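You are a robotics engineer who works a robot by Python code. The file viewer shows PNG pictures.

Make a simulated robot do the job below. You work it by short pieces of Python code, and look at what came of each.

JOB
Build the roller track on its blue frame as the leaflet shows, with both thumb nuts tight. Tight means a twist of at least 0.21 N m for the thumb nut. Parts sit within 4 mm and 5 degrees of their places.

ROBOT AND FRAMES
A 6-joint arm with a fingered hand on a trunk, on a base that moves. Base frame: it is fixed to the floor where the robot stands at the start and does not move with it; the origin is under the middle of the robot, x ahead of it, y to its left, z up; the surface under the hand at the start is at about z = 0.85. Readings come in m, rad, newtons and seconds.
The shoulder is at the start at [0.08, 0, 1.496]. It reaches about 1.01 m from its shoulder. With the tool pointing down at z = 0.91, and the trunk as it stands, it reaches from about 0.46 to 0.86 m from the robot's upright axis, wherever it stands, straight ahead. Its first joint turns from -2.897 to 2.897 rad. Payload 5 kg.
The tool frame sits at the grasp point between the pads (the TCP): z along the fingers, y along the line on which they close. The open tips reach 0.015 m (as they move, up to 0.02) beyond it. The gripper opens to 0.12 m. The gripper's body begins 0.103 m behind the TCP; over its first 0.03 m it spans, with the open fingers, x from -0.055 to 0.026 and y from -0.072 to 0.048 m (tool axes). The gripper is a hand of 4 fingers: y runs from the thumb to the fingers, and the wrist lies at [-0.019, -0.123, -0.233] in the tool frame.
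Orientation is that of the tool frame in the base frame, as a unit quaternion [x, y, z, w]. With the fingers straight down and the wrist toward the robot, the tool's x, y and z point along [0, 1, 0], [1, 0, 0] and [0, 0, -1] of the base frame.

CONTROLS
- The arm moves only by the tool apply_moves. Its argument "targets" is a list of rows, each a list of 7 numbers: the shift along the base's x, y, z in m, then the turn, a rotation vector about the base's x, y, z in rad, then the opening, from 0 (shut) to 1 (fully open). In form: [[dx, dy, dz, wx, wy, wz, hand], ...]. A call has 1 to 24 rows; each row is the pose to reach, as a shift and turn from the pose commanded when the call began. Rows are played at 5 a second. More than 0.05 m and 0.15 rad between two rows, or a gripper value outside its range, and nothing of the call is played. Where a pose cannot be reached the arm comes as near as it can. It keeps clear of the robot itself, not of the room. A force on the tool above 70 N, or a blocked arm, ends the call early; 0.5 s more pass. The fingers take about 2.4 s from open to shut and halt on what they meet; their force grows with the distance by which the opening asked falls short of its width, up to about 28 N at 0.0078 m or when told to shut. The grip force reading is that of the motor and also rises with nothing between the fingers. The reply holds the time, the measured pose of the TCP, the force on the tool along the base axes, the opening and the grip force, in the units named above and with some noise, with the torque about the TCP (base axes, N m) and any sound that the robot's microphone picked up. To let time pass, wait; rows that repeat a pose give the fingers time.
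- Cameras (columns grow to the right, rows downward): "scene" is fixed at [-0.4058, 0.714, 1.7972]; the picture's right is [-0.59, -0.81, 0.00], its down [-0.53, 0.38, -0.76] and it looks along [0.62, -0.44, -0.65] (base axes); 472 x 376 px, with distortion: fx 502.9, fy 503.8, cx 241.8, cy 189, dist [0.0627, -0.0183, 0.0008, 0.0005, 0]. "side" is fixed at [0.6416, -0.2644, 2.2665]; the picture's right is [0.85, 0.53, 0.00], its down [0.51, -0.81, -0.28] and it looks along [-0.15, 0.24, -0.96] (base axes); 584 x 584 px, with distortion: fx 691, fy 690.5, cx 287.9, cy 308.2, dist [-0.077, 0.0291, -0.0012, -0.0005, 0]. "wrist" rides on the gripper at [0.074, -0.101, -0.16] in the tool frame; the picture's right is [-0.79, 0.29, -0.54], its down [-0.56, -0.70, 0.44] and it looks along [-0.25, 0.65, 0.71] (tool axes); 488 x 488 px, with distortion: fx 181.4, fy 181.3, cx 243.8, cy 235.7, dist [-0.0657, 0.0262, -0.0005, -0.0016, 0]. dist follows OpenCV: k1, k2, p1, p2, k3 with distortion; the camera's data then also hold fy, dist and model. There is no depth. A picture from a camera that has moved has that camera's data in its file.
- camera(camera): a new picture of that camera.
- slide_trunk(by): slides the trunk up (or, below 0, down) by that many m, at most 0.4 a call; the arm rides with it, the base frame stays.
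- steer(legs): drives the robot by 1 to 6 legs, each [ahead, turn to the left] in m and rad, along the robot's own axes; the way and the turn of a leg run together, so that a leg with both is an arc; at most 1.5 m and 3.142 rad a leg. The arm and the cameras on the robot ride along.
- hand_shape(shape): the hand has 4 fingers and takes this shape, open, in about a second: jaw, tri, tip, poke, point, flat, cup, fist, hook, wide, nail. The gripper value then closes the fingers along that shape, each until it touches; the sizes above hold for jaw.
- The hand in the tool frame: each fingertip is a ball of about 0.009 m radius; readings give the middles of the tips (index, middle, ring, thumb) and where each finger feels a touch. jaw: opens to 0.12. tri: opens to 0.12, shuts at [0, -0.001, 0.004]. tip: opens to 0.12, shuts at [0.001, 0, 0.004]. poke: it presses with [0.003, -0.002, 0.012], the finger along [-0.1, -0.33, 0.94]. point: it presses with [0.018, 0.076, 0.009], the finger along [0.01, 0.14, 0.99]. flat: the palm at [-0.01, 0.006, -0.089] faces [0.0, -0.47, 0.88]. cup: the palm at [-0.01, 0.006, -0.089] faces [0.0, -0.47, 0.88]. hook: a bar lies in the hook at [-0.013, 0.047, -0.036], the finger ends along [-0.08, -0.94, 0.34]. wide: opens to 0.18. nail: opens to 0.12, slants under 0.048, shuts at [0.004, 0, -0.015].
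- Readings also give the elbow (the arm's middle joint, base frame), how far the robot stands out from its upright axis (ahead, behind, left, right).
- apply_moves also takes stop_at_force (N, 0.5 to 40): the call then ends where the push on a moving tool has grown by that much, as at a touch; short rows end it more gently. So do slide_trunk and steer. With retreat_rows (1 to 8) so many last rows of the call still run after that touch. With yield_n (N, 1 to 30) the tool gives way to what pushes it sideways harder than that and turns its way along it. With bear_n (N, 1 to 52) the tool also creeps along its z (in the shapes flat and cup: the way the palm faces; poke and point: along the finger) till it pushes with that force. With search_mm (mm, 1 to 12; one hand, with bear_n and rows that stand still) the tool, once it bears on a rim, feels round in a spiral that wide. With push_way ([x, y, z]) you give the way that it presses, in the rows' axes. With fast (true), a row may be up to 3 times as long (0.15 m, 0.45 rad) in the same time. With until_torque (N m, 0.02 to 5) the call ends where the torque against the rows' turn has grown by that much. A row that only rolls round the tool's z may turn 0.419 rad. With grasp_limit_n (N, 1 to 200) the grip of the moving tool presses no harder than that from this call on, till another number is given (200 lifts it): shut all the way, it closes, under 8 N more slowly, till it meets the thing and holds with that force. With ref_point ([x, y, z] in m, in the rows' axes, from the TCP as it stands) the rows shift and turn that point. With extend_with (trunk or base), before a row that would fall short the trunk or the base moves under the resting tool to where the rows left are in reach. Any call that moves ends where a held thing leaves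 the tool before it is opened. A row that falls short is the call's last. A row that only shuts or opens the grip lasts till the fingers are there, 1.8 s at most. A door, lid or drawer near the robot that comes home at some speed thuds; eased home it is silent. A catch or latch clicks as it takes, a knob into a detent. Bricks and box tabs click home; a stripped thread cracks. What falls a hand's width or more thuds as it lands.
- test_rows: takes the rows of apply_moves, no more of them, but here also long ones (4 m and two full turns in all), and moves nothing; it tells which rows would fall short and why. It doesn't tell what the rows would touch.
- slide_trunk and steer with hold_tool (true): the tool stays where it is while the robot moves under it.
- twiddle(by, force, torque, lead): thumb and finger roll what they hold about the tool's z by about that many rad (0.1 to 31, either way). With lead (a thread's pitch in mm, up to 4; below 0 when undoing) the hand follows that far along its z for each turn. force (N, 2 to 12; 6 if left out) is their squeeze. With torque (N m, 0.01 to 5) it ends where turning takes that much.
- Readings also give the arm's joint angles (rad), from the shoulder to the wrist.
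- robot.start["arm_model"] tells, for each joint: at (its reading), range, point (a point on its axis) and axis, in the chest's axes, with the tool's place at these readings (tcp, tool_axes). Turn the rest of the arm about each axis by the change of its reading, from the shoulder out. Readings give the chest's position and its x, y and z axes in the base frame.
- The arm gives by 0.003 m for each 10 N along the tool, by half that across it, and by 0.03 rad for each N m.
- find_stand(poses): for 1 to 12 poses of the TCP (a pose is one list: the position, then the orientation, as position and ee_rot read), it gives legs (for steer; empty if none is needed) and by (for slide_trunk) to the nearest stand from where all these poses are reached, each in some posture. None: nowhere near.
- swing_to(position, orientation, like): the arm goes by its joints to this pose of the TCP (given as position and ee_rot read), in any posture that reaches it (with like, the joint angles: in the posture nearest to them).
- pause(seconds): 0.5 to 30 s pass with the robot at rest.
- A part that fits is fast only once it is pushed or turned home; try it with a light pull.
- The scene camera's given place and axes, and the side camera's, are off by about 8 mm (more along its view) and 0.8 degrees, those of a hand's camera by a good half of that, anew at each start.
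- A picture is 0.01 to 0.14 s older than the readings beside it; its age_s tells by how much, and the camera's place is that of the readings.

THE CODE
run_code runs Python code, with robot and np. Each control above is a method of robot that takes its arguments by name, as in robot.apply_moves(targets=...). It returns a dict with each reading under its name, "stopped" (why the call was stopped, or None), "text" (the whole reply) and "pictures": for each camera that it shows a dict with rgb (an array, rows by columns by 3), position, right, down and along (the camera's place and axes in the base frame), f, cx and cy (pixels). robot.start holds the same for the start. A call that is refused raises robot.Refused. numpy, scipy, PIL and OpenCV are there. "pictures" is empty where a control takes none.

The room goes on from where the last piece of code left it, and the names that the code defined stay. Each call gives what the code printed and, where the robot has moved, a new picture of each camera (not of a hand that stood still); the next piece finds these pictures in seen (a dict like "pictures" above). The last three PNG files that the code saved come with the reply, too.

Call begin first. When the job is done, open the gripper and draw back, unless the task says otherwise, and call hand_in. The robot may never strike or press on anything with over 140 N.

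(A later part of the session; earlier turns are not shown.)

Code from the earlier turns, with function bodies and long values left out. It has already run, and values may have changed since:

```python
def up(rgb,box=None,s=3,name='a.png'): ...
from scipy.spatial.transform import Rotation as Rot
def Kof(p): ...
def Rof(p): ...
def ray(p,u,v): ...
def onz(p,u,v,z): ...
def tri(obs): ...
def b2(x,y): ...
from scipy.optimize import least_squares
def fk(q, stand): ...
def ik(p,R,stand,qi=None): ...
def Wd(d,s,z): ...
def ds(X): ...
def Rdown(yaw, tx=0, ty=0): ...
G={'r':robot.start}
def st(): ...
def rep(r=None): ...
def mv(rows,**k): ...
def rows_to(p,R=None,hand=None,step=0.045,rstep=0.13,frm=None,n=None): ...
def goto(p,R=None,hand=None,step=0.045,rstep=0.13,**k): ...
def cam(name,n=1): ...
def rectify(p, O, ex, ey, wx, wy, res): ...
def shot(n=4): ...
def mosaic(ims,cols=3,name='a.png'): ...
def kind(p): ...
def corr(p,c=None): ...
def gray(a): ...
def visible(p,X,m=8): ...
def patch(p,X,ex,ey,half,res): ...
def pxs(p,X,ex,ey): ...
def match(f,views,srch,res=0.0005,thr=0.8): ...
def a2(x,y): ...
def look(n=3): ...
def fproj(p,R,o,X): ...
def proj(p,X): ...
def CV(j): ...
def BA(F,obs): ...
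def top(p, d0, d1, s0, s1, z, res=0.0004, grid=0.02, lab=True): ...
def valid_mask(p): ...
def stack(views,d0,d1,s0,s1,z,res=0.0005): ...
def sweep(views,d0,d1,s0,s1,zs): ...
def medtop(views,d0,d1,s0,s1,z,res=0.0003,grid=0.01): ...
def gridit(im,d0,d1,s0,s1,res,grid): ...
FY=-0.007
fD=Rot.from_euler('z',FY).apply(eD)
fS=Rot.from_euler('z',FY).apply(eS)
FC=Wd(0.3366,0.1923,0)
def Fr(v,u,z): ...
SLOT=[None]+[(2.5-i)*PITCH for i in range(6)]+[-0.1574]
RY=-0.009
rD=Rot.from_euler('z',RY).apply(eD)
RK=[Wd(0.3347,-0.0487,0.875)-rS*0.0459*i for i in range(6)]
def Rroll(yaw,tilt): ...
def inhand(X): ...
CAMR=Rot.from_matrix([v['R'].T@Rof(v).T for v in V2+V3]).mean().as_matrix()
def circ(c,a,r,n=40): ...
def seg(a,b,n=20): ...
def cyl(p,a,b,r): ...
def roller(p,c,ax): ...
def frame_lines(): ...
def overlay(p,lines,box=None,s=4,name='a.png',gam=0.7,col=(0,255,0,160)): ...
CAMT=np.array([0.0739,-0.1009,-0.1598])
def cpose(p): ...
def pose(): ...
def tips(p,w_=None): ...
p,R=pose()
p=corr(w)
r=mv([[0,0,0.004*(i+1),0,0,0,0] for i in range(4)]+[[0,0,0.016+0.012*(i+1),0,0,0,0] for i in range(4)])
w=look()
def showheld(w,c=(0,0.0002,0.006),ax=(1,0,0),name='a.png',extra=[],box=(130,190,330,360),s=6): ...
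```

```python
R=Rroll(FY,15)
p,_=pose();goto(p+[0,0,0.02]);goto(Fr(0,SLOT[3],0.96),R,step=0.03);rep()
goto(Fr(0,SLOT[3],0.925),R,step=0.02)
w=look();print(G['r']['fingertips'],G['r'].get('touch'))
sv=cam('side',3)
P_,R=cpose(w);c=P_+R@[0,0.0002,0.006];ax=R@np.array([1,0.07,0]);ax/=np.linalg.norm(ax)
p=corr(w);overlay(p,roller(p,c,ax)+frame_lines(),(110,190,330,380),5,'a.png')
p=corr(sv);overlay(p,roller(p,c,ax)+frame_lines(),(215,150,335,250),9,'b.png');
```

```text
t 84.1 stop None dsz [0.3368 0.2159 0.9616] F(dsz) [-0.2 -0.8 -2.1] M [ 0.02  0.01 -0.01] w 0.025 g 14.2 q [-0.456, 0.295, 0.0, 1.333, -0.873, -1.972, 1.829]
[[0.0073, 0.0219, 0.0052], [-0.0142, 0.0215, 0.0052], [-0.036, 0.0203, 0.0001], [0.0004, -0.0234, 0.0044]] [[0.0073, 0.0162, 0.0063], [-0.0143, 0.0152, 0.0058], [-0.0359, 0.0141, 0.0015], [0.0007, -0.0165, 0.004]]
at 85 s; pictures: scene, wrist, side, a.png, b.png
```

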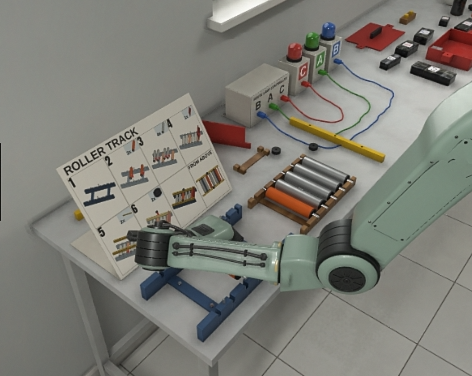

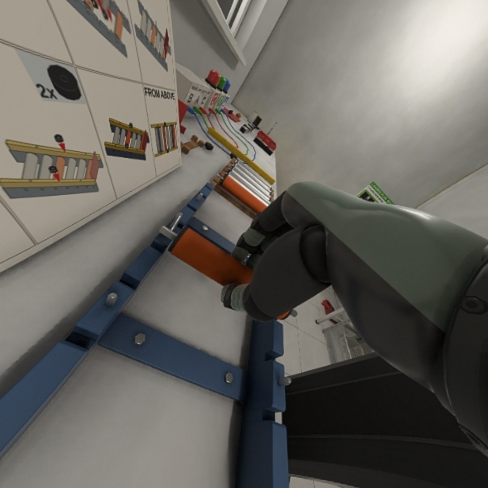

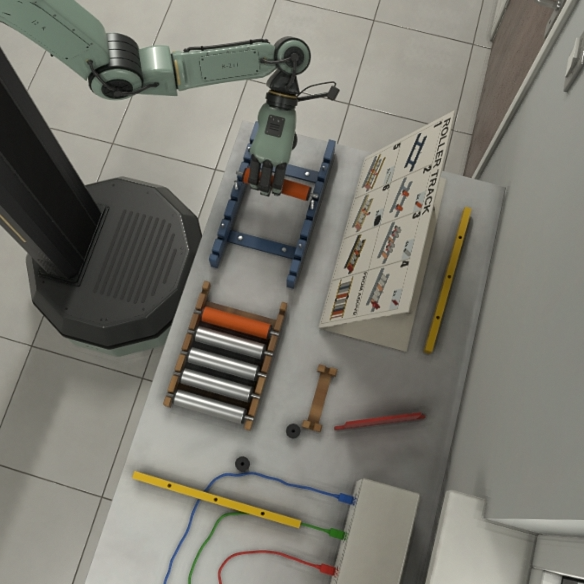

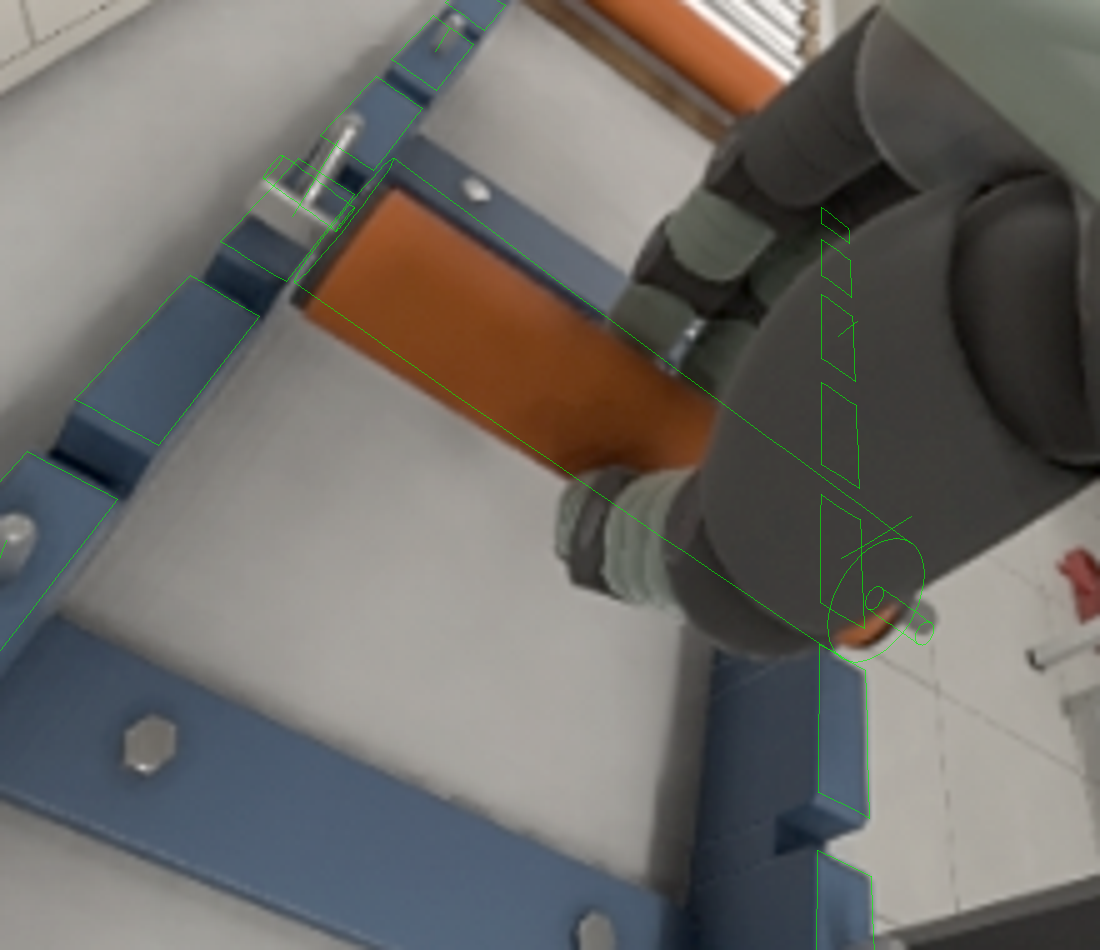

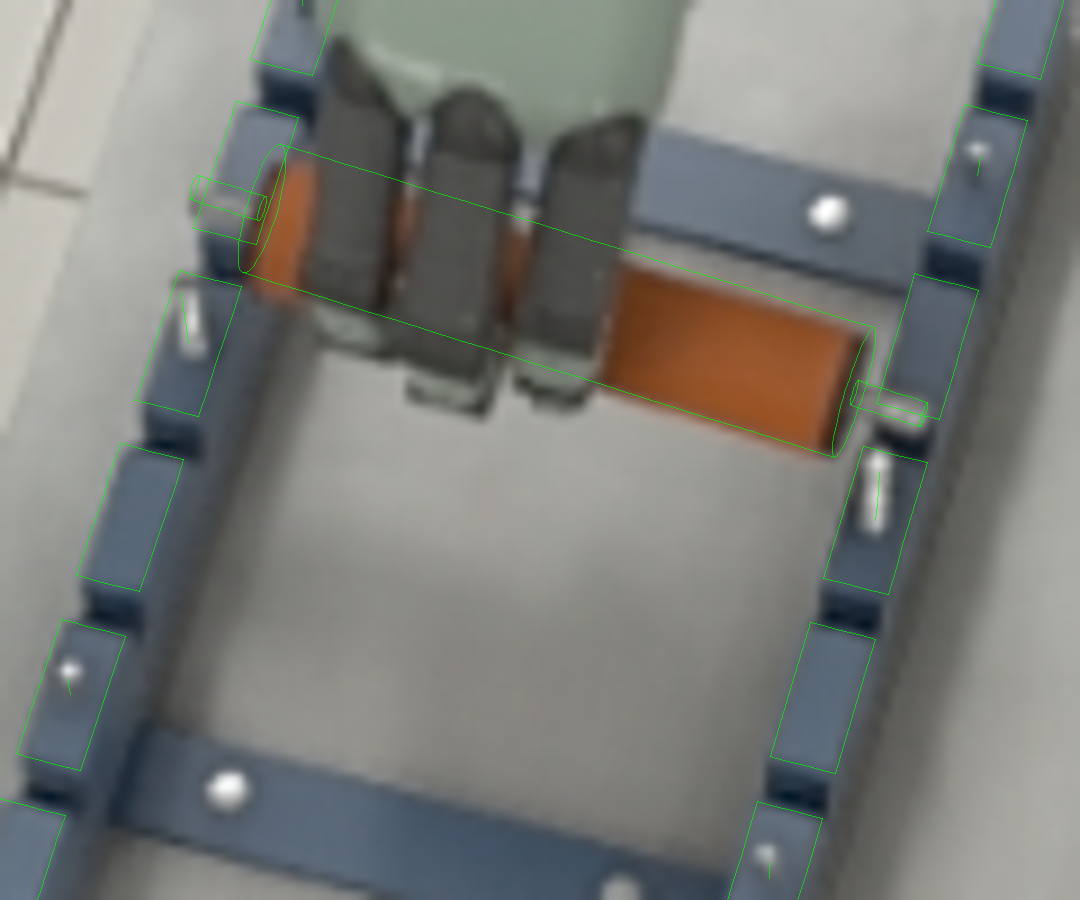

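```python
from scipy.ndimage import map_coordinates
def edges(p,X,T,rng=3.0,minc=6):
    uv=proj(p,X);t=proj(p,X+T*1e-3)-uv;t/=np.linalg.norm(t,axis=1)[:,None]+1e-12;n=np.stack([-t[:,1],t[:,0]],1)
    ks=np.arange(-rng-0.5,rng+0.51,0.25);im=p['rgb'].astype(float)
    prof=0
    for a in(-0.8,0,0.8):
        P_=uv[:,None]+ks[None,:,None]*n[:,None]+a*t[:,None]
        prof=prof+np.stack([map_coordinates(im[...,c],[P_[...,1],P_[...,0]],order=1,mode='nearest') for c in range(3)],-1)/3
    g=np.linalg.norm(prof[:,4:]-prof[:,:-4],axis=-1);kk=ks[2:-2]
    gw=g*np.exp(-0.5*(kk/(rng*0.9))**2);i=gw.argmax(1);ar=np.arange(len(X))
    wloc=g**3*(abs(kk[None]-kk[i][:,None])<=0.76);off=(wloc*kk).sum(1)/(wloc.sum(1)+1e-9)
    h,w_=im.shape[:2]
    ok=(g[ar,i]>minc)&(i>0)&(i<len(kk)-1)&(uv[:,0]>4)&(uv[:,0]<w_-5)&(uv[:,1]>4)&(uv[:,1]<h-5)&(((X-p['position'])@p['along'])>0.02)
    return uv+off[:,None]*n,n,ok
def edgefit(model,x0,sig,rngs=(5,3,2,1.5),extra=None,fs=0.3):
    x=np.array(x0,float);x0=x.copy()
    for rng in rngs:
        M=[edges(p,X,T,rng) for p,X,T in model(x)]
        def res(x):
            o=[(((proj(p,X)-m[0])*m[1]).sum(1))[m[2]]/fs for (p,X,T),m in zip(model(x),M)]
            return np.concatenate(o+[(x-x0)/sig]+([extra(x)] if extra else []))
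        r=least_squares(res,x,loss='cauchy',f_scale=rng/2+0.3,x_scale=sig,max_nfev=20);x=r.x
    return x,np.median(abs(r.fun))*fs
def sil(p,c,ax,r,ts):
    o=p['position']-c;o=o-ax*(o@ax);D=np.linalg.norm(o);e1=o/D;e2=np.cross(ax,e1);cc=r/D;s=np.sqrt(1-cc*cc)
    X=np.concatenate([c+np.outer(ts,ax)+r*(cc*e1+k*s*e2) for k in(1,-1)]);return X,np.tile(ax,(len(X),1))
def arc(p,c,ax,r,a=1.0,n=7):
    o=p['position']-c;o=o-ax*(o@ax);e1=o/np.linalg.norm(o);e2=np.cross(ax,e1);t=np.linspace(-a,a,n)[:,None]
    return c+r*(np.cos(t)*e1+np.sin(t)*e2),-np.sin(t)*e1+np.cos(t)*e2
def cat(l): return np.concatenate([a for a,b in l]),np.concatenate([b for a,b in l])
def fitroller(w,sv,name=True):
    P_,R=cpose(w);pw=corr(w);ps=corr(sv);ft=np.array(G['r']['fingertips'])
    k=np.polyfit(ft[:3,0],ft[:3,1],1);yc=(k[1]+ft[3,1])/2
    def geo(x):
        ax=R@np.array([1,x[3],x[4]]);return P_+R@x[:3],ax/np.linalg.norm(ax)
    def model(x):
        c,ax=geo(x)
        return [(pw,*cat([sil(pw,c,ax,0.016,np.linspace(0.02,0.068,10)),sil(pw,c,ax,0.004,np.linspace(0.08,0.09,3)),arc(pw,c+ax*0.0725,ax,0.016),arc(pw,c+ax*0.093,ax,0.004,0.7,3)])),
                (ps,*cat([sil(ps,c,ax,0.016,np.r_[np.linspace(0.022,0.068,8),-0.069,-0.067,-0.065]),arc(ps,c+ax*0.0725,ax,0.016)]))]
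    x,e=edgefit(model,[0,yc,0.006,k[0],0],np.array([.002,.0007,.002,.012,.03]),(3,2,1.5))
    c,ax=geo(x);print('in hand',x,'res',round(e,2),'prior',yc,k[0])
    if name:
        uv=proj(ps,c)[0].astype(int)
        a=overlay(pw,roller(pw,c,ax)+frame_lines(),(130,200,310,350),5,None);b=overlay(ps,roller(ps,c,ax)+frame_lines(),(uv[0]-60,uv[1]-50,uv[0]+60,uv[1]+50),7.5,None);mosaic([a,b],2,'a.png')
    return x,c,ax
def roller(p,c,ax): return cyl(p,c-ax*0.0755,c+ax*0.0755,0.016)+cyl(p,c+ax*0.0755,c+ax*0.093,0.004)+cyl(p,c-ax*0.0755,c-ax*0.093,0.004)
def frc(X): X=np.array(X)-FC;return np.array([X@fD,X@fS,X[2]])
x,c,ax=fitroller(w,sv);print(frc(c),ax@fS,ax[2],SLOT[3])
```

```text
in hand [-0.0014  0.0004  0.009   0.0282  0.0283] res 0.08 prior -0.0008188292478256854 0.036993578392678236
[-0.0014  0.0228  0.9167] -0.03213728177017925 -0.01786990036702191 0.0241
at 85 s; pictures: a.png
```

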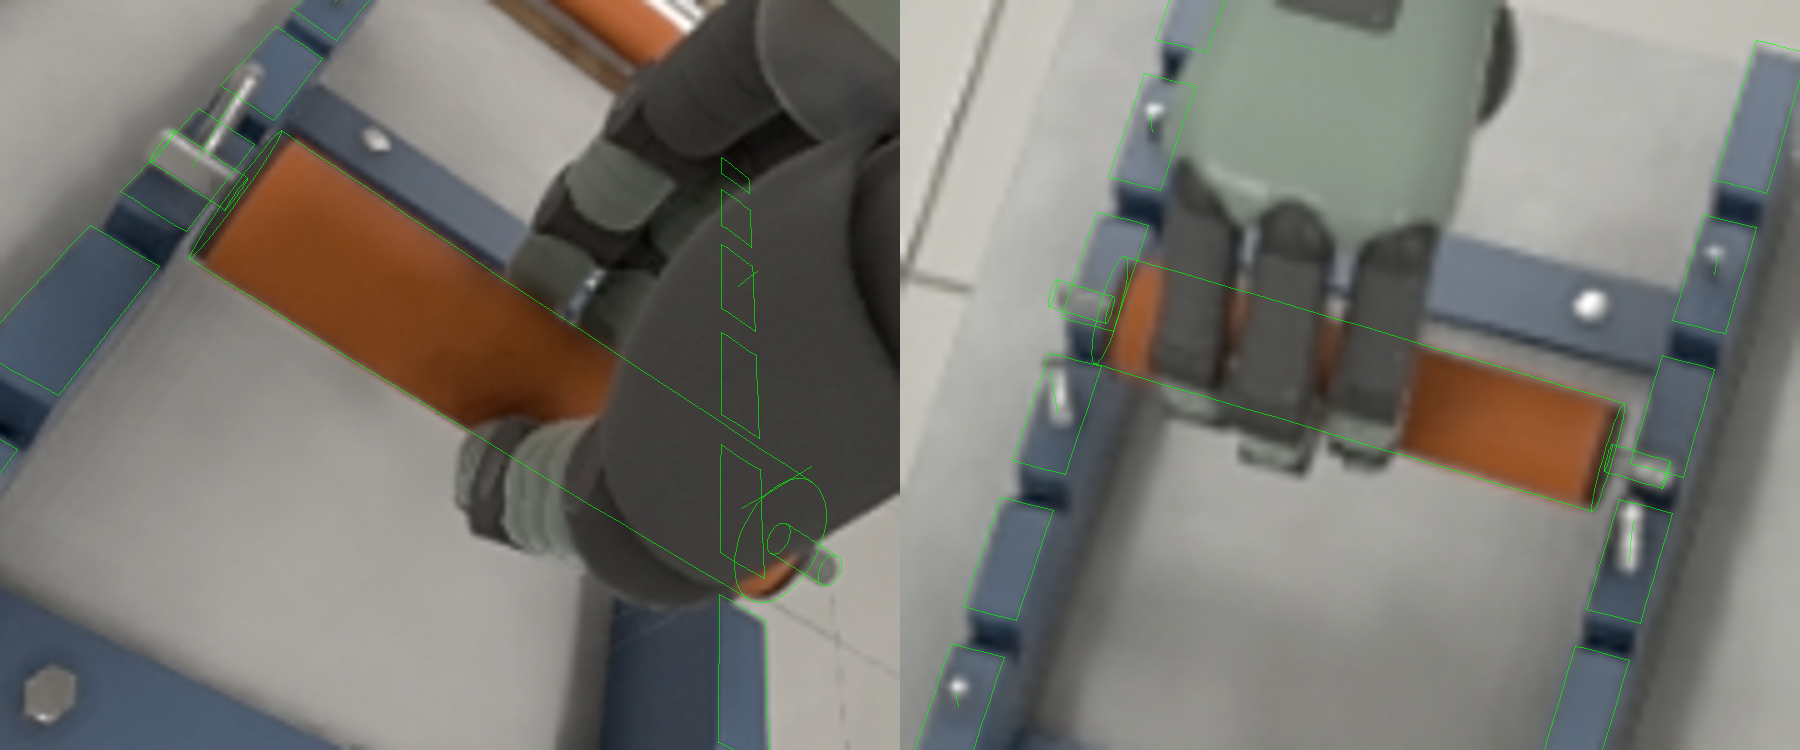

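```python
def rot_between(a,b):
    v=np.cross(a,b);s=np.linalg.norm(v);return Rot.from_rotvec(v/(s+1e-12)*np.arctan2(s,a@b)).as_matrix()
def align_roller(slot,z,name=True):
    w=look(2);sv=cam('side',2);x,c,ax=fitroller(w,sv,name)
    print('  at',frc(c)-[0,SLOT[slot],0],'yaw',round(ax@fS,4),'pitch',round(ax[2],4))
    P_,R=cpose(w);dR=rot_between(ax,fD)
    if z is not None: goto(Fr(0,SLOT[slot],z)-dR@(c-P_),dR@R,step=0.008,rstep=0.03,stop_at_force=4);rep()
    return c,ax
align_roller(3,0.904,False)
align_roller(3,None)
```

```text
in hand [-0.0014  0.0004  0.009   0.0277  0.0277] res 0.1 prior -0.0008188292478256854 0.036993578392678236
  at [-0.0014 -0.0013  0.9168] yaw -0.0315 pitch -0.0173
t 87.6 stop None dsz [0.3358 0.2185 0.9136] F(dsz) [ 0.6 -0.5 -2.3] M [-0.02  0.01  0.  ] w 0.0251 g 14.5 q [-0.466, 0.286, 0.0, 1.208, -0.843, -1.855, 1.925]
in hand [-0.0014 -0.      0.0088  0.0302  0.0282] res 0.1 prior -0.0008188292478256854 0.036993578392678236
  at [-0.0015 -0.0007  0.9045] yaw -0.0027 pitch -0.0038
at 88 s; pictures: scene, wrist, side, a.png
```

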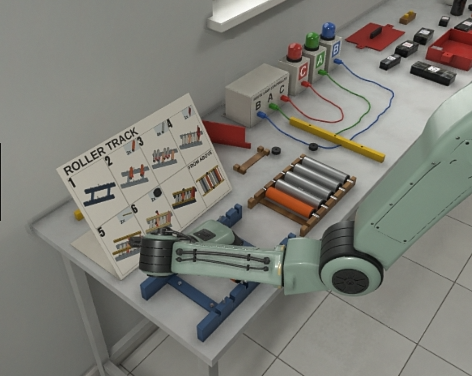

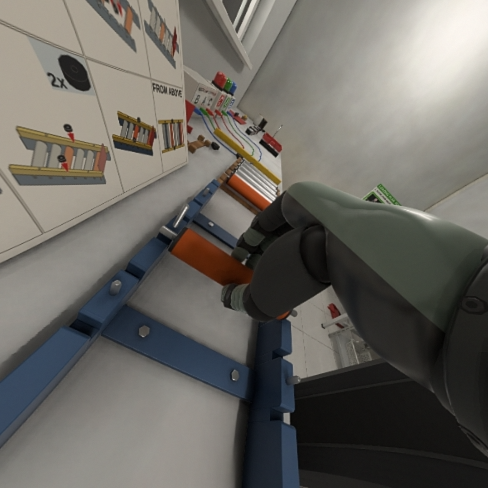

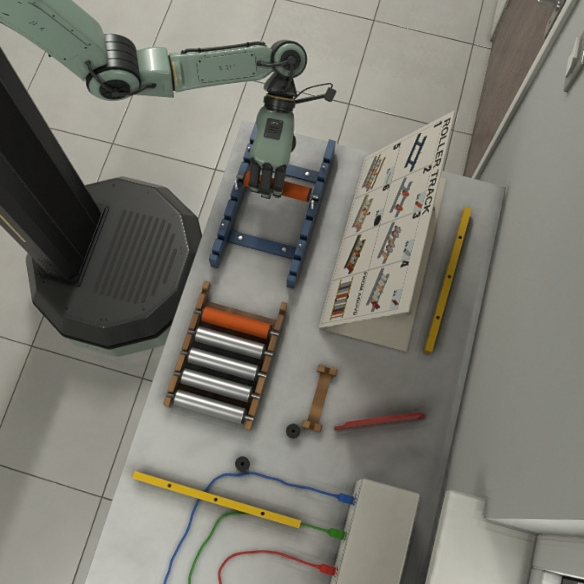

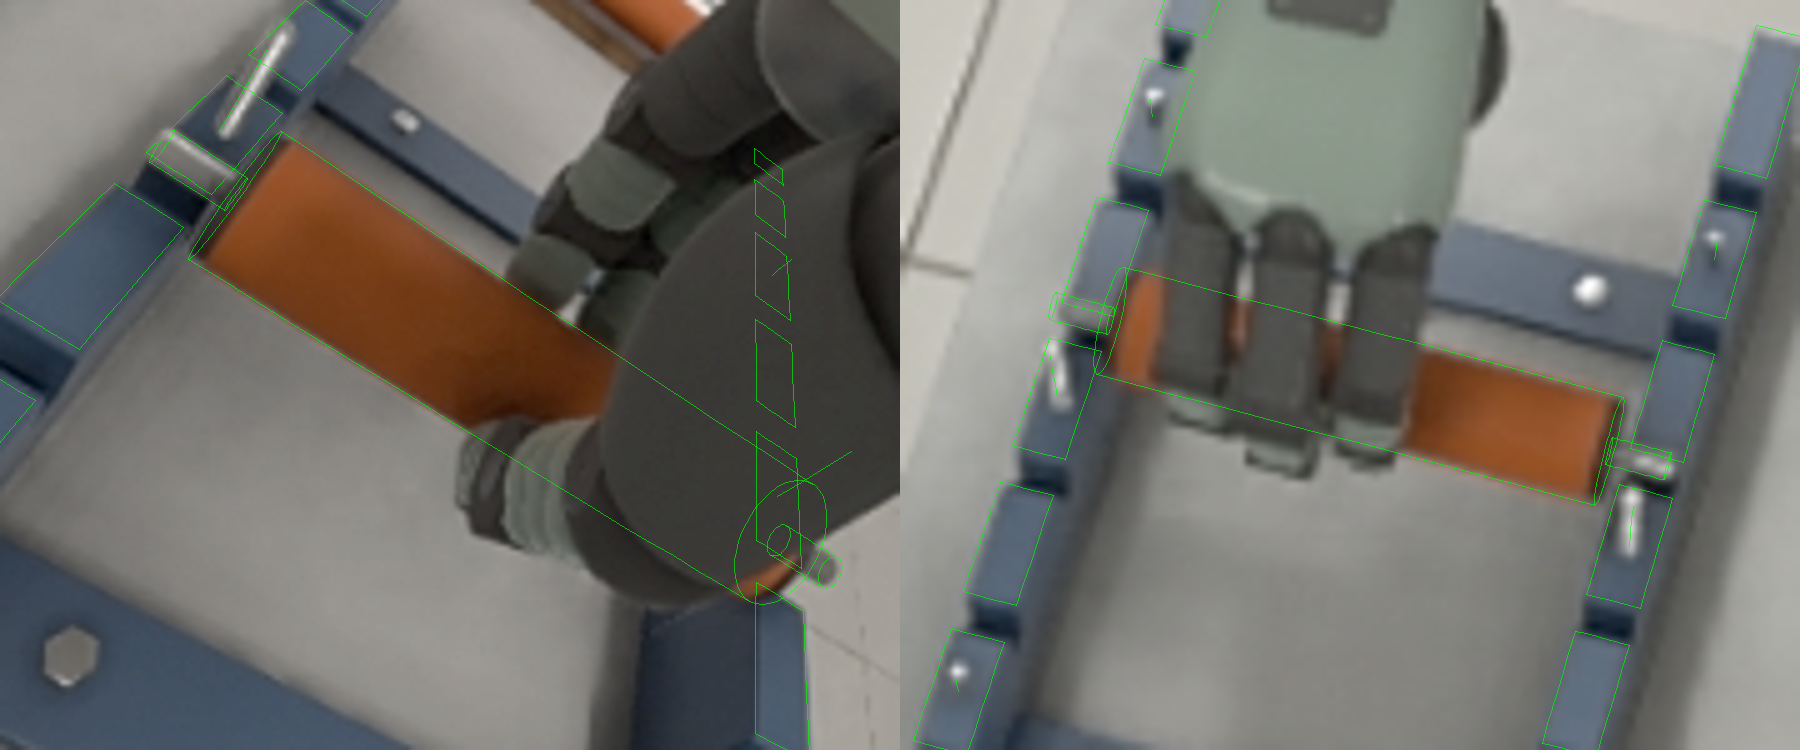

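```python
def lower(dz,lat=(0,0),f=3,step=0.002,pre=2):
    L=lat[0]*fD+lat[1]*fS;h=G['hand'];n=int(np.ceil(dz/step))
    rows=[np.r_[L*min(1,(i+1)/pre)+[0,0,-dz*(i+1)/n],0,0,0,h] for i in range(n)]
    r=mv(rows,stop_at_force=f);rep();return r
r=lower(0.026,(0.0012,0.0005));print(r['text'])
align_roller(3,None)
```

```text
t 91.0 stop stopped in row 12: the force on the tool changed by as much as was asked; the commanded pose now lies on the row's line, as far along as the tool got dsz [0.3374 0.2182 0.8936] F(dsz) [ 0.   0.1 -2.7] M [0.   0.04 0.04] w 0.026 g 14.4 q [-0.464, 0.305, 0.0, 1.122, -0.831, -1.808, 1.974]
clock: 91.0
position: [0.2615, 0.305, 0.8936]
ee_rot: [0.979, 0.154, 0.027, 0.128]
contact_force: [0.0, 0.1, -2.7]
moment: [-0.01, 0.04, 0.04]
width: 0.026
grip_force: 14.4
shape: jaw
fingertips: [[0.008, 0.0221, 0.0041], [-0.0142, 0.0215, 0.0052], [-0.036, 0.0203, 0.0001], [0.0008, -0.023, 0.003]]
touch: [[0.0089, 0.0153, 0.0062], [-0.0145, 0.0147, 0.0052], [-0.0358, 0.0136, 0.0014], [0.0, -0.0159, 0.0042]]
joint angles: [-0.464, 0.305, 0.0, 1.122, -0.831, -1.808, 1.974]
elbow: [-0.0554, 0.2419, 1.1734]
joints allow a turn about the tool's z of: [1.047, -4.887]
trunk travel left (down, up): [-0.83, 0.01]
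robot x, y, heading: [-0.249, 0.1102, 0.29]
stands out: [0.629, 0.296, 0.338, 0.338]
chest position: [-0.2474, 0.1105, 1.5512]
chest axes: [[0.9586, 0.2849, -0.0001], [-0.2849, 0.9586, 0.0], [0.0001, 0.0001, 1.0]]
stopped in row 12: the force on the tool changed by as much as was asked; the commanded pose now lies on the row's line, as far along as the tool got
in hand [-0.0007  0.0007  0.0096  0.0337  0.0193] res 0.06 prior -0.00056257127902813 0.040866642792209515
  at [ 0.0017 -0.0003  0.8855] yaw -0.0036 pitch 0.0039
at 92 s; pictures: scene, wrist, side, a.png
```

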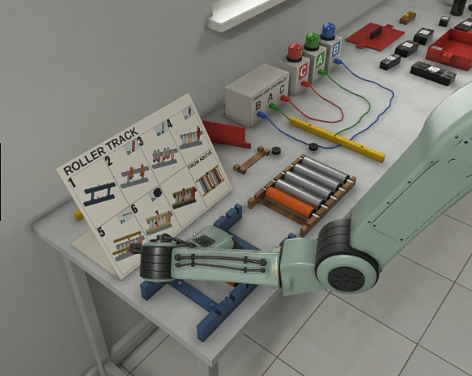

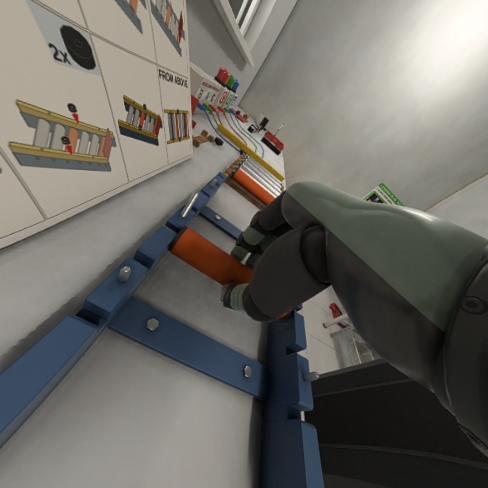

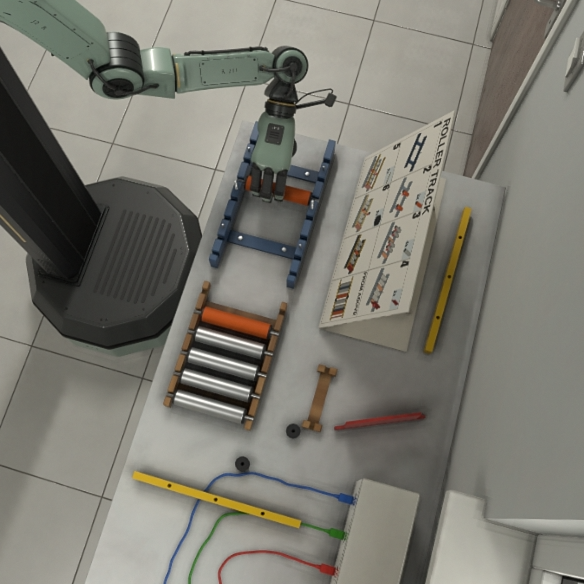

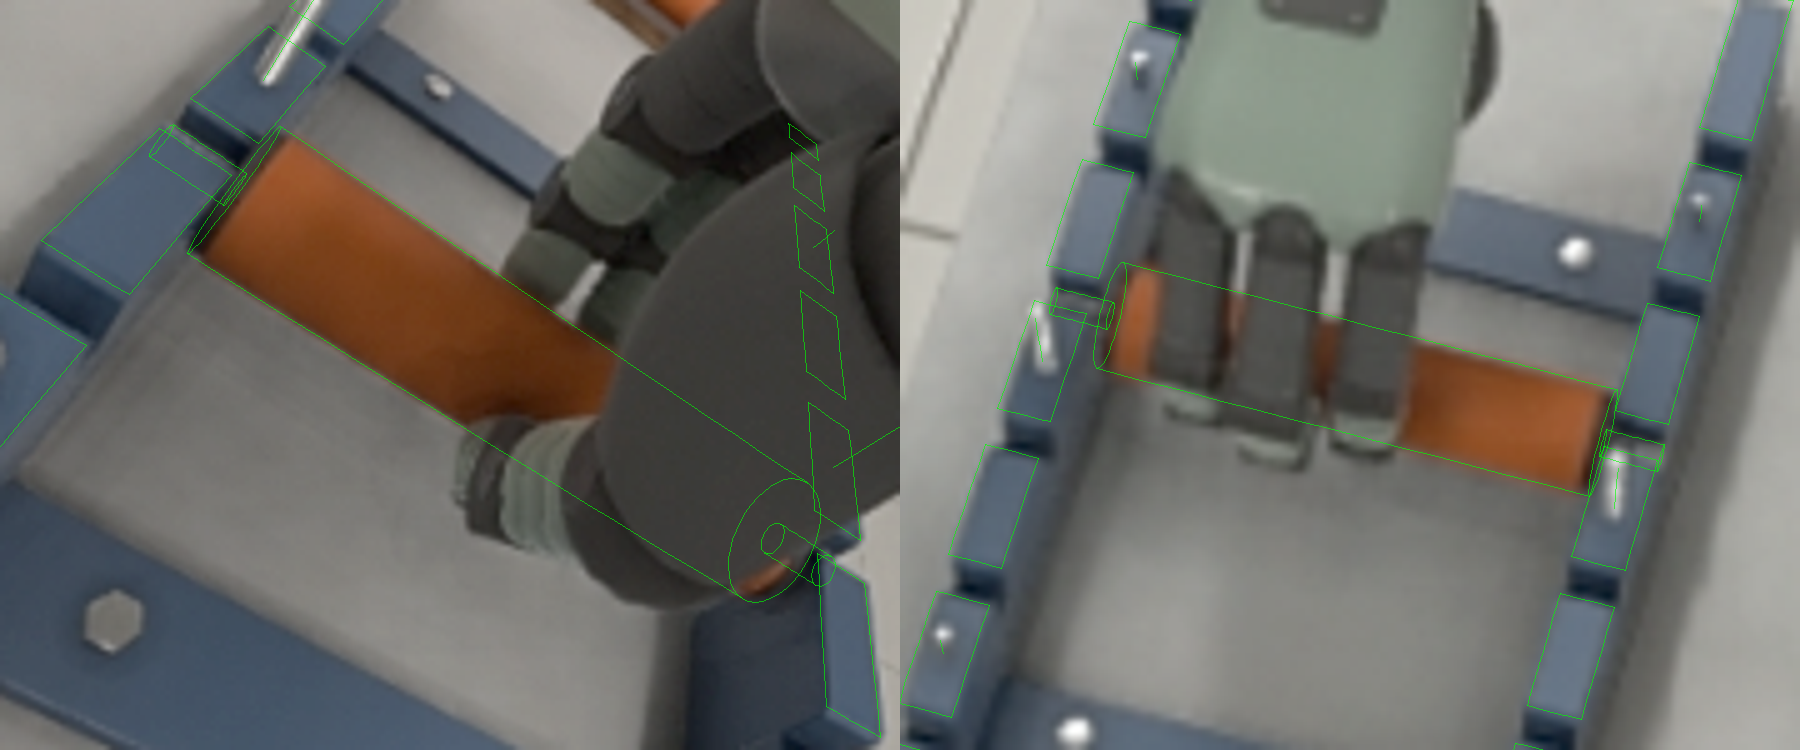

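```python
mv([np.r_[-0.001*fD+[0,0,-0.001],0,0,0,0]]);rep()
def release(wd=0.31,back=0.035,zup=0.96):
    mv([[0,0,0,0,0,0,wd]]*2);rep()
    p,R=pose();goto(p-R[:,2]*back,None,step=0.005,stop_at_force=4);rep()
    if G['r']['stopped']: return
    p,R=pose();goto(np.r_[p[:2],zup],None,step=0.02)
release()
def hover_rack(i,tilt=22):
    R=Rroll(RY,tilt);goto(RK[i]+[0,0,0.085],R,hand=0.3);goto(RK[i]-R[:,2]*0.03,R,step=0.02);rep()
hover_rack(1)
w=look(2);p=corr(w);a=overlay(p,roller(p,RK[1],rD)+roller(p,RK[2],rD)+tips(p,w),(130,200,310,350),5,None)
p=corr(cam('side',2));b=overlay(p,roller(p,Fr(0,SLOT[3],0.884),fD)+frame_lines(),(215,150,335,250),7.5,None);mosaic([a,b],2)
```

```text
t 92.1 stop None dsz [0.3371 0.218  0.8943] F(dsz) [ 2.  -1.3  2.8] M [0.01 0.09 0.06] w 0.0263 g 13.6 q [-0.468, 0.302, 0.0, 1.124, -0.831, -1.81, 1.976]
t 93.8 stop None dsz [0.3369 0.2181 0.8945] F(dsz) [ 0.5 -0.2 -0.7] M [-0.   -0.04 -0.03] w 0.0363 g 0.1 q [-0.466, 0.302, 0.0, 1.124, -0.829, -1.81, 1.977]
t 95.7 stop None dsz [0.3352 0.2278 0.9269] F(dsz) [ 0.  -0.5  0.3] M [ 0.01 -0.    0.  ] w 0.0364 g 0.0 q [-0.485, 0.291, 0.0, 1.237, -0.846, -1.892, 1.911]
t 99.5 stop None dsz [ 0.3335 -0.0839  0.9034] F(dsz) [ 0.2 -0.1  0.1] M [ 0.02 -0.01  0.03] w 0.0371 g 0.1 q [0.133, 0.192, 0.0, 1.236, -1.049, -1.393, 1.635]
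at 100 s; pictures: scene, wrist, side, a.png
```

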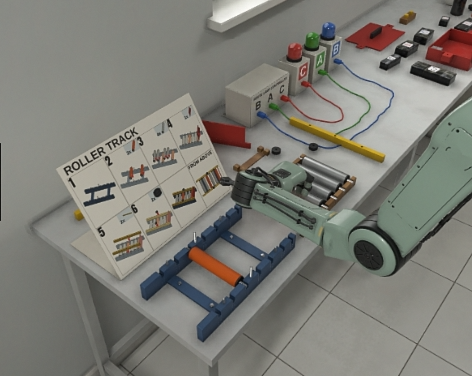

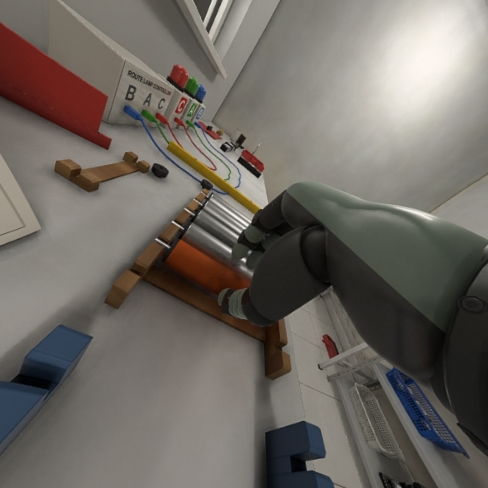

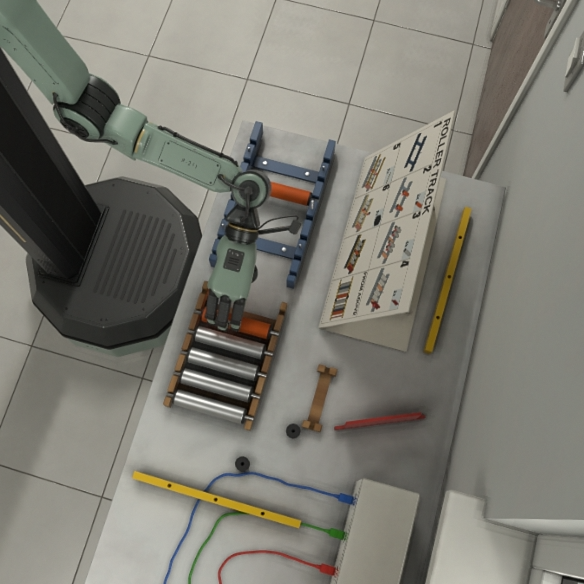

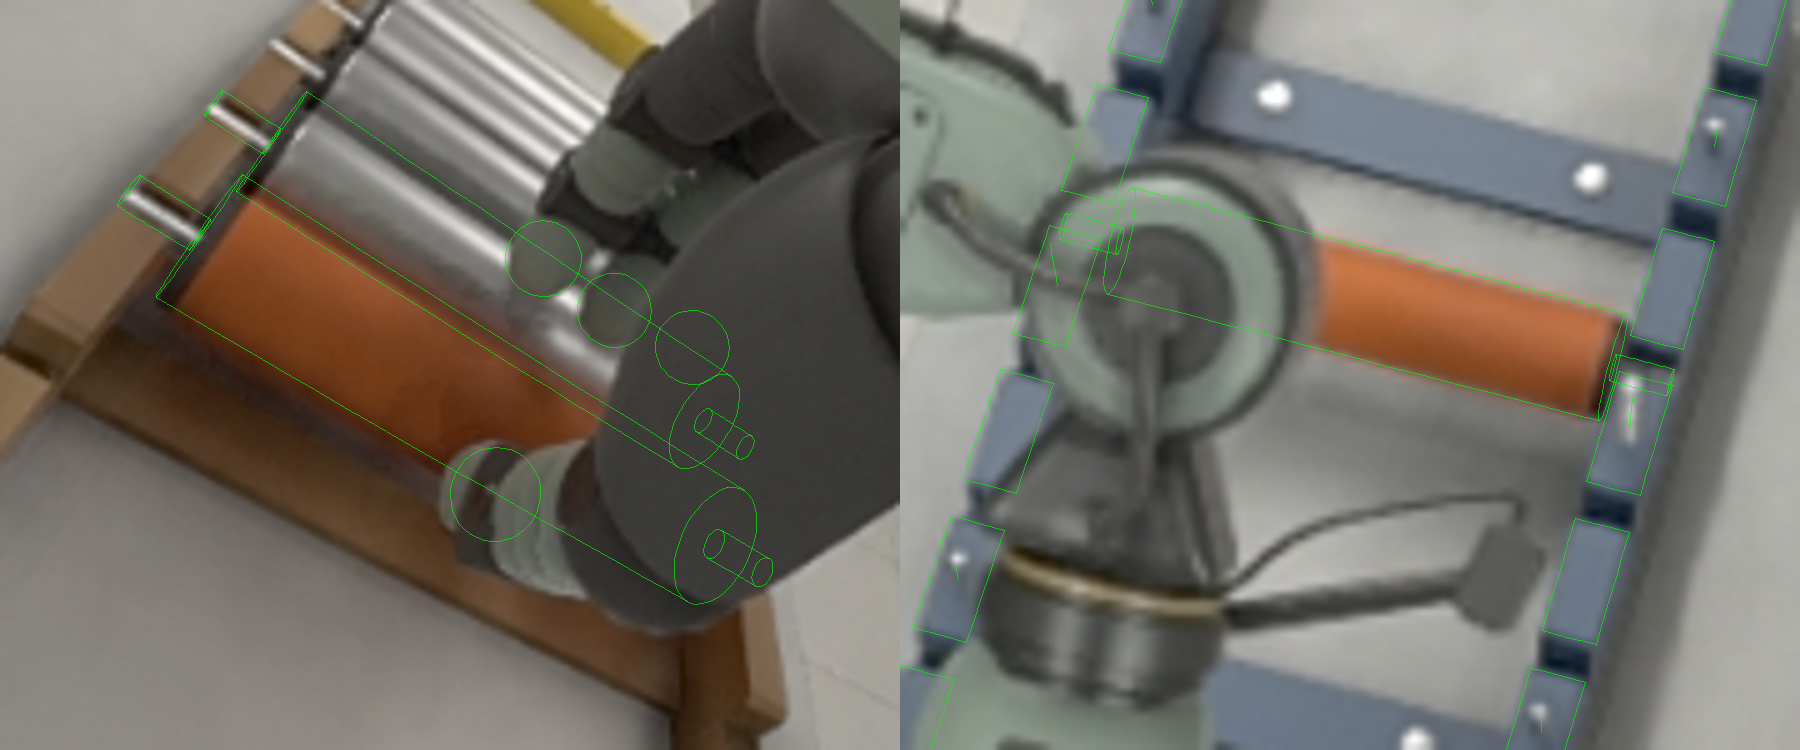

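```python
def pick_roller(i,tilt=20,grip=14):
    R=Rroll(RY,tilt);X=RK[i]+[0,0,-0.0007]
    goto(X-R@[0,0.0008,0.02],R,hand=0.3,step=0.01,stop_at_force=3);print(inhand(X))
    r=goto(X-R@[0,0.0008,0.0042],R,step=0.003,stop_at_force=3);rep();ih=inhand(X);print(ih)
    if ih[2]>0.0085: print('too shallow');return False
    r=mv([[0,0,0,0,0,0,0.0]]*3,grasp_limit_n=grip);rep();print(r['fingertips'],r.get('touch'))
    if len([t for t in r.get('touch') or [] if t])<3: return False
    r=mv([[0,0,0.004*(i+1),0,0,0,0] for i in range(4)]+[[0,0,0.016+0.016*(i+1),0,0,0,0] for i in range(4)]);rep();print(r['fingertips'],r.get('touch'))
    return r['stopped'] is None and r['width']>0.02
ok=pick_roller(1)
if ok:
    R=Rroll(FY,15);goto(Fr(0,SLOT[6],0.96),R,step=0.03);goto(Fr(0,SLOT[6],0.928),R,step=0.02)
    align_roller(6,0.904,False);align_roller(6,None)
```

```text
[-0.0009 -0.0002  0.0199]
t 102.8 stop stopped in row 6: the force on the tool changed by as much as was asked; the commanded pose now lies on the row's line, as far along as the tool got dsz [ 0.3334 -0.0902  0.8783] F(dsz) [ 1.2 -0.1  0.4] M [-0.01  0.02  0.01] w 0.0371 g 0.0 q [0.161, 0.208, 0.0, 1.164, -1.023, -1.339, 1.658]
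[0.0006 0.0026 0.0058]
t 104.2 stop None dsz [ 0.3327 -0.0918  0.8801] F(dsz) [-0.1 -0.3  2. ] M [-0.01  0.01  0.09] w 0.025 g 13.8 q [0.162, 0.208, 0.0, 1.168, -1.023, -1.337, 1.655]
[[0.0077, 0.0212, 0.0052], [-0.0146, 0.0212, 0.0057], [-0.0358, 0.0212, -0.0001], [-0.0004, -0.0236, 0.0036]] [[0.0077, 0.0164, 0.0066], [-0.0153, 0.0155, 0.0071], [-0.036, 0.0141, 0.0022], [-0.0002, -0.0159, 0.0063]]
t 106.3 stop None dsz [ 0.3328 -0.0898  0.9596] F(dsz) [ 0.1 -0.4 -2.3] M [ 0.06 -0.01 -0.04] w 0.0238 g 14.1 q [0.161, 0.168, 0.0, 1.461, -0.986, -1.477, 1.442]
[[0.0075, 0.0212, 0.0055], [-0.0149, 0.0207, 0.0047], [-0.0359, 0.0195, -0.0002], [-0.0004, -0.0236, 0.0036]] [[0.0083, 0.0146, 0.0075], [-0.0132, 0.014, 0.0066], [-0.0362, 0.0129, 0.0009], [0.0009, -0.015, 0.0062]]
in hand [-0.0006 -0.0004  0.0105  0.0056 -0.0117] res 0.13 prior -0.0011218523263797943 0.03936051985191592
  at [-0.0008 -0.0035  0.9187] yaw -0.0032 pitch 0.0123
t 110.3 stop None dsz [0.3363 0.074  0.9132] F(dsz) [-0.1  0.6 -2.2] M [0.03 0.   0.  ] w 0.0249 g 13.7 q [-0.169, 0.19, 0.0, 1.344, -0.899, -1.693, 1.705]
in hand [-0.0006 -0.0008  0.0098  0.0049 -0.0138] res 0.14 prior -0.0011218523263797943 0.03936051985191592
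  at [0.0003 0.0008 0.9046] yaw -0.0017 pitch 0.0079
at 111 s; pictures: scene, wrist, side, a.png
```

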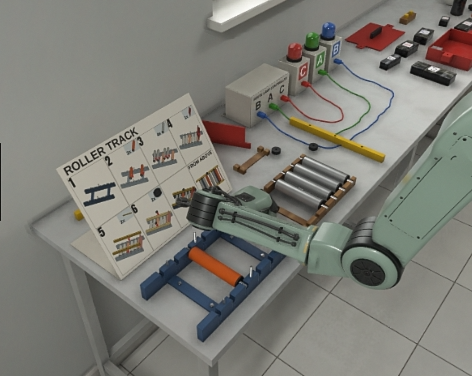

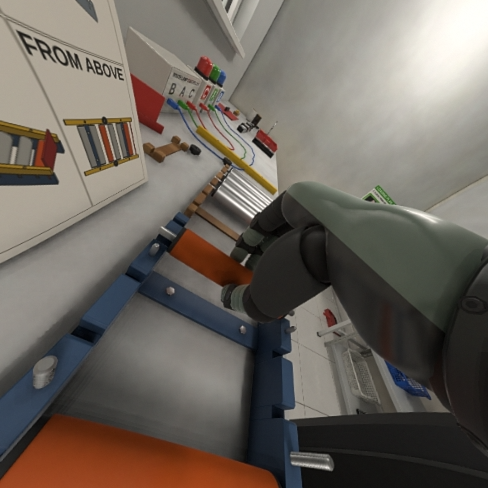

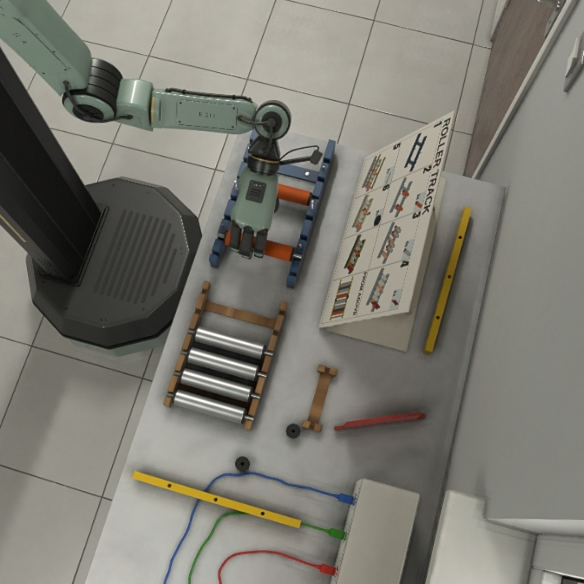

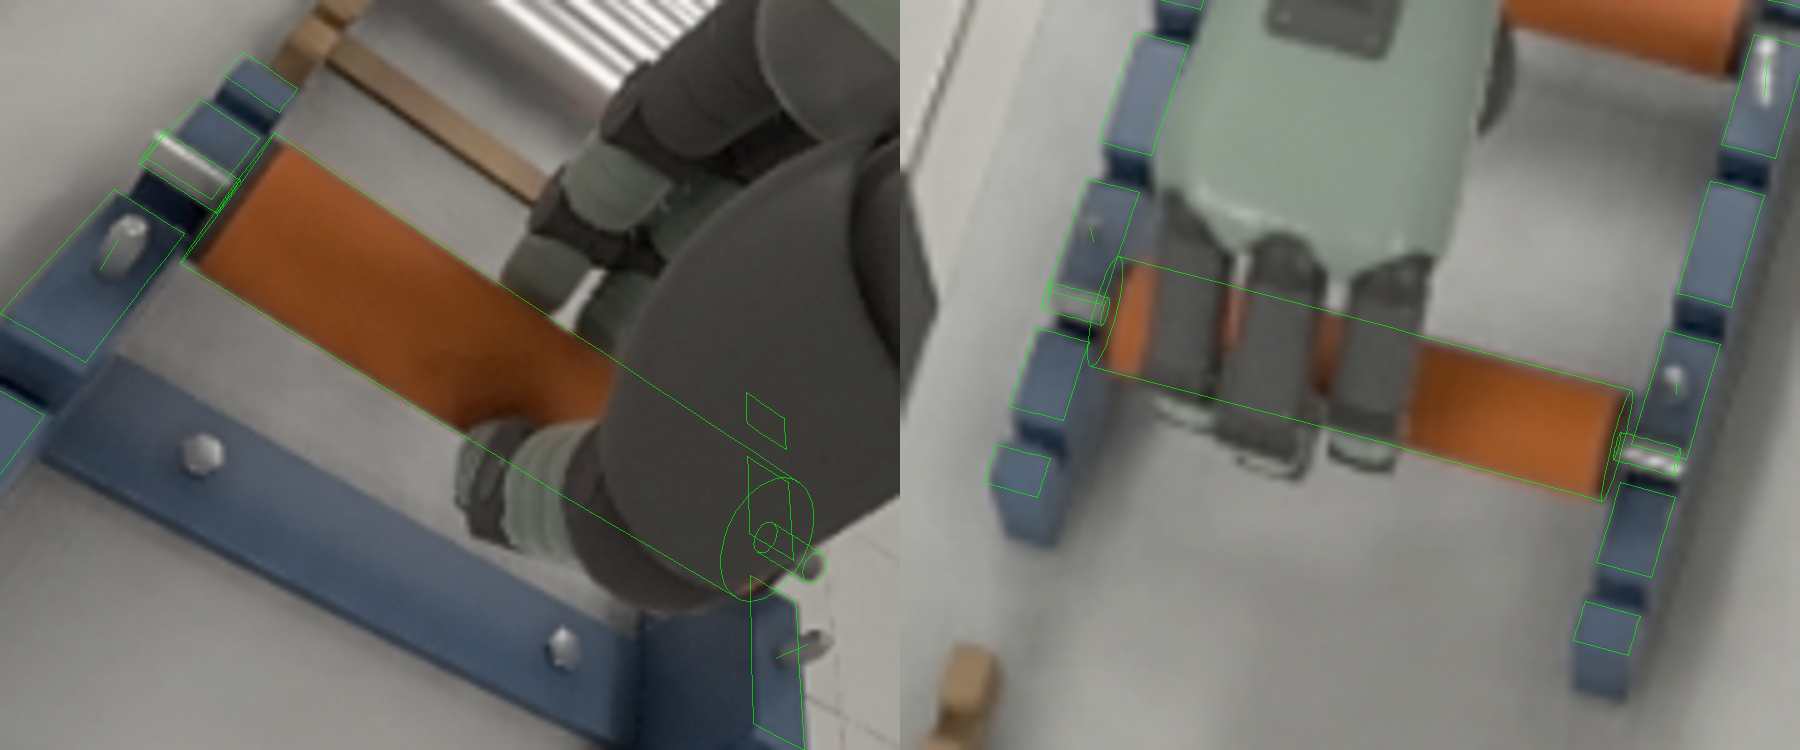

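```python
r=lower(0.026,(0.0,-0.0005))
c,ax=align_roller(6,None)
if c[2]<0.887:
    release();hover_rack(2,20)
```

```text
t 113.6 stop stopped in row 11: the force on the tool changed by as much as was asked; the commanded pose now lies on the row's line, as far along as the tool got dsz [0.338  0.0727 0.8954] F(dsz) [ 0.8  0.3 -2.4] M [ 0.02 -0.01  0.11] w 0.0256 g 14.0 q [-0.168, 0.201, 0.0, 1.276, -0.894, -1.653, 1.747]
in hand [-0.0012 -0.001   0.0096  0.0028 -0.0025] res 0.16 prior -0.0009823466084847073 0.028241694358120472
  at [ 0.0007 -0.0005  0.8865] yaw -0.0005 pitch -0.0053
t 115.4 stop None dsz [0.3369 0.0719 0.8967] F(dsz) [ 0.2 -0.5 -0.1] M [-0.01  0.    0.01] w 0.0374 g 0.0 q [-0.166, 0.199, 0.0, 1.276, -0.894, -1.655, 1.749]
t 117.5 stop None dsz [0.3378 0.0831 0.9299] F(dsz) [-0.8  0.2 -0.5] M [ 0.02  0.02 -0.01] w 0.0381 g 0.0 q [-0.188, 0.192, 0.0, 1.386, -0.901, -1.735, 1.682]
t 122.2 stop None dsz [ 0.3342 -0.1305  0.9019] F(dsz) [ 0.3  0.2 -0.2] M [-0.02 -0.03 -0.02] w 0.0376 g 0.1 q [0.248, 0.215, 0.0, 1.229, -1.009, -1.299, 1.553]
at 122 s; pictures: scene, wrist, side, a.png
```

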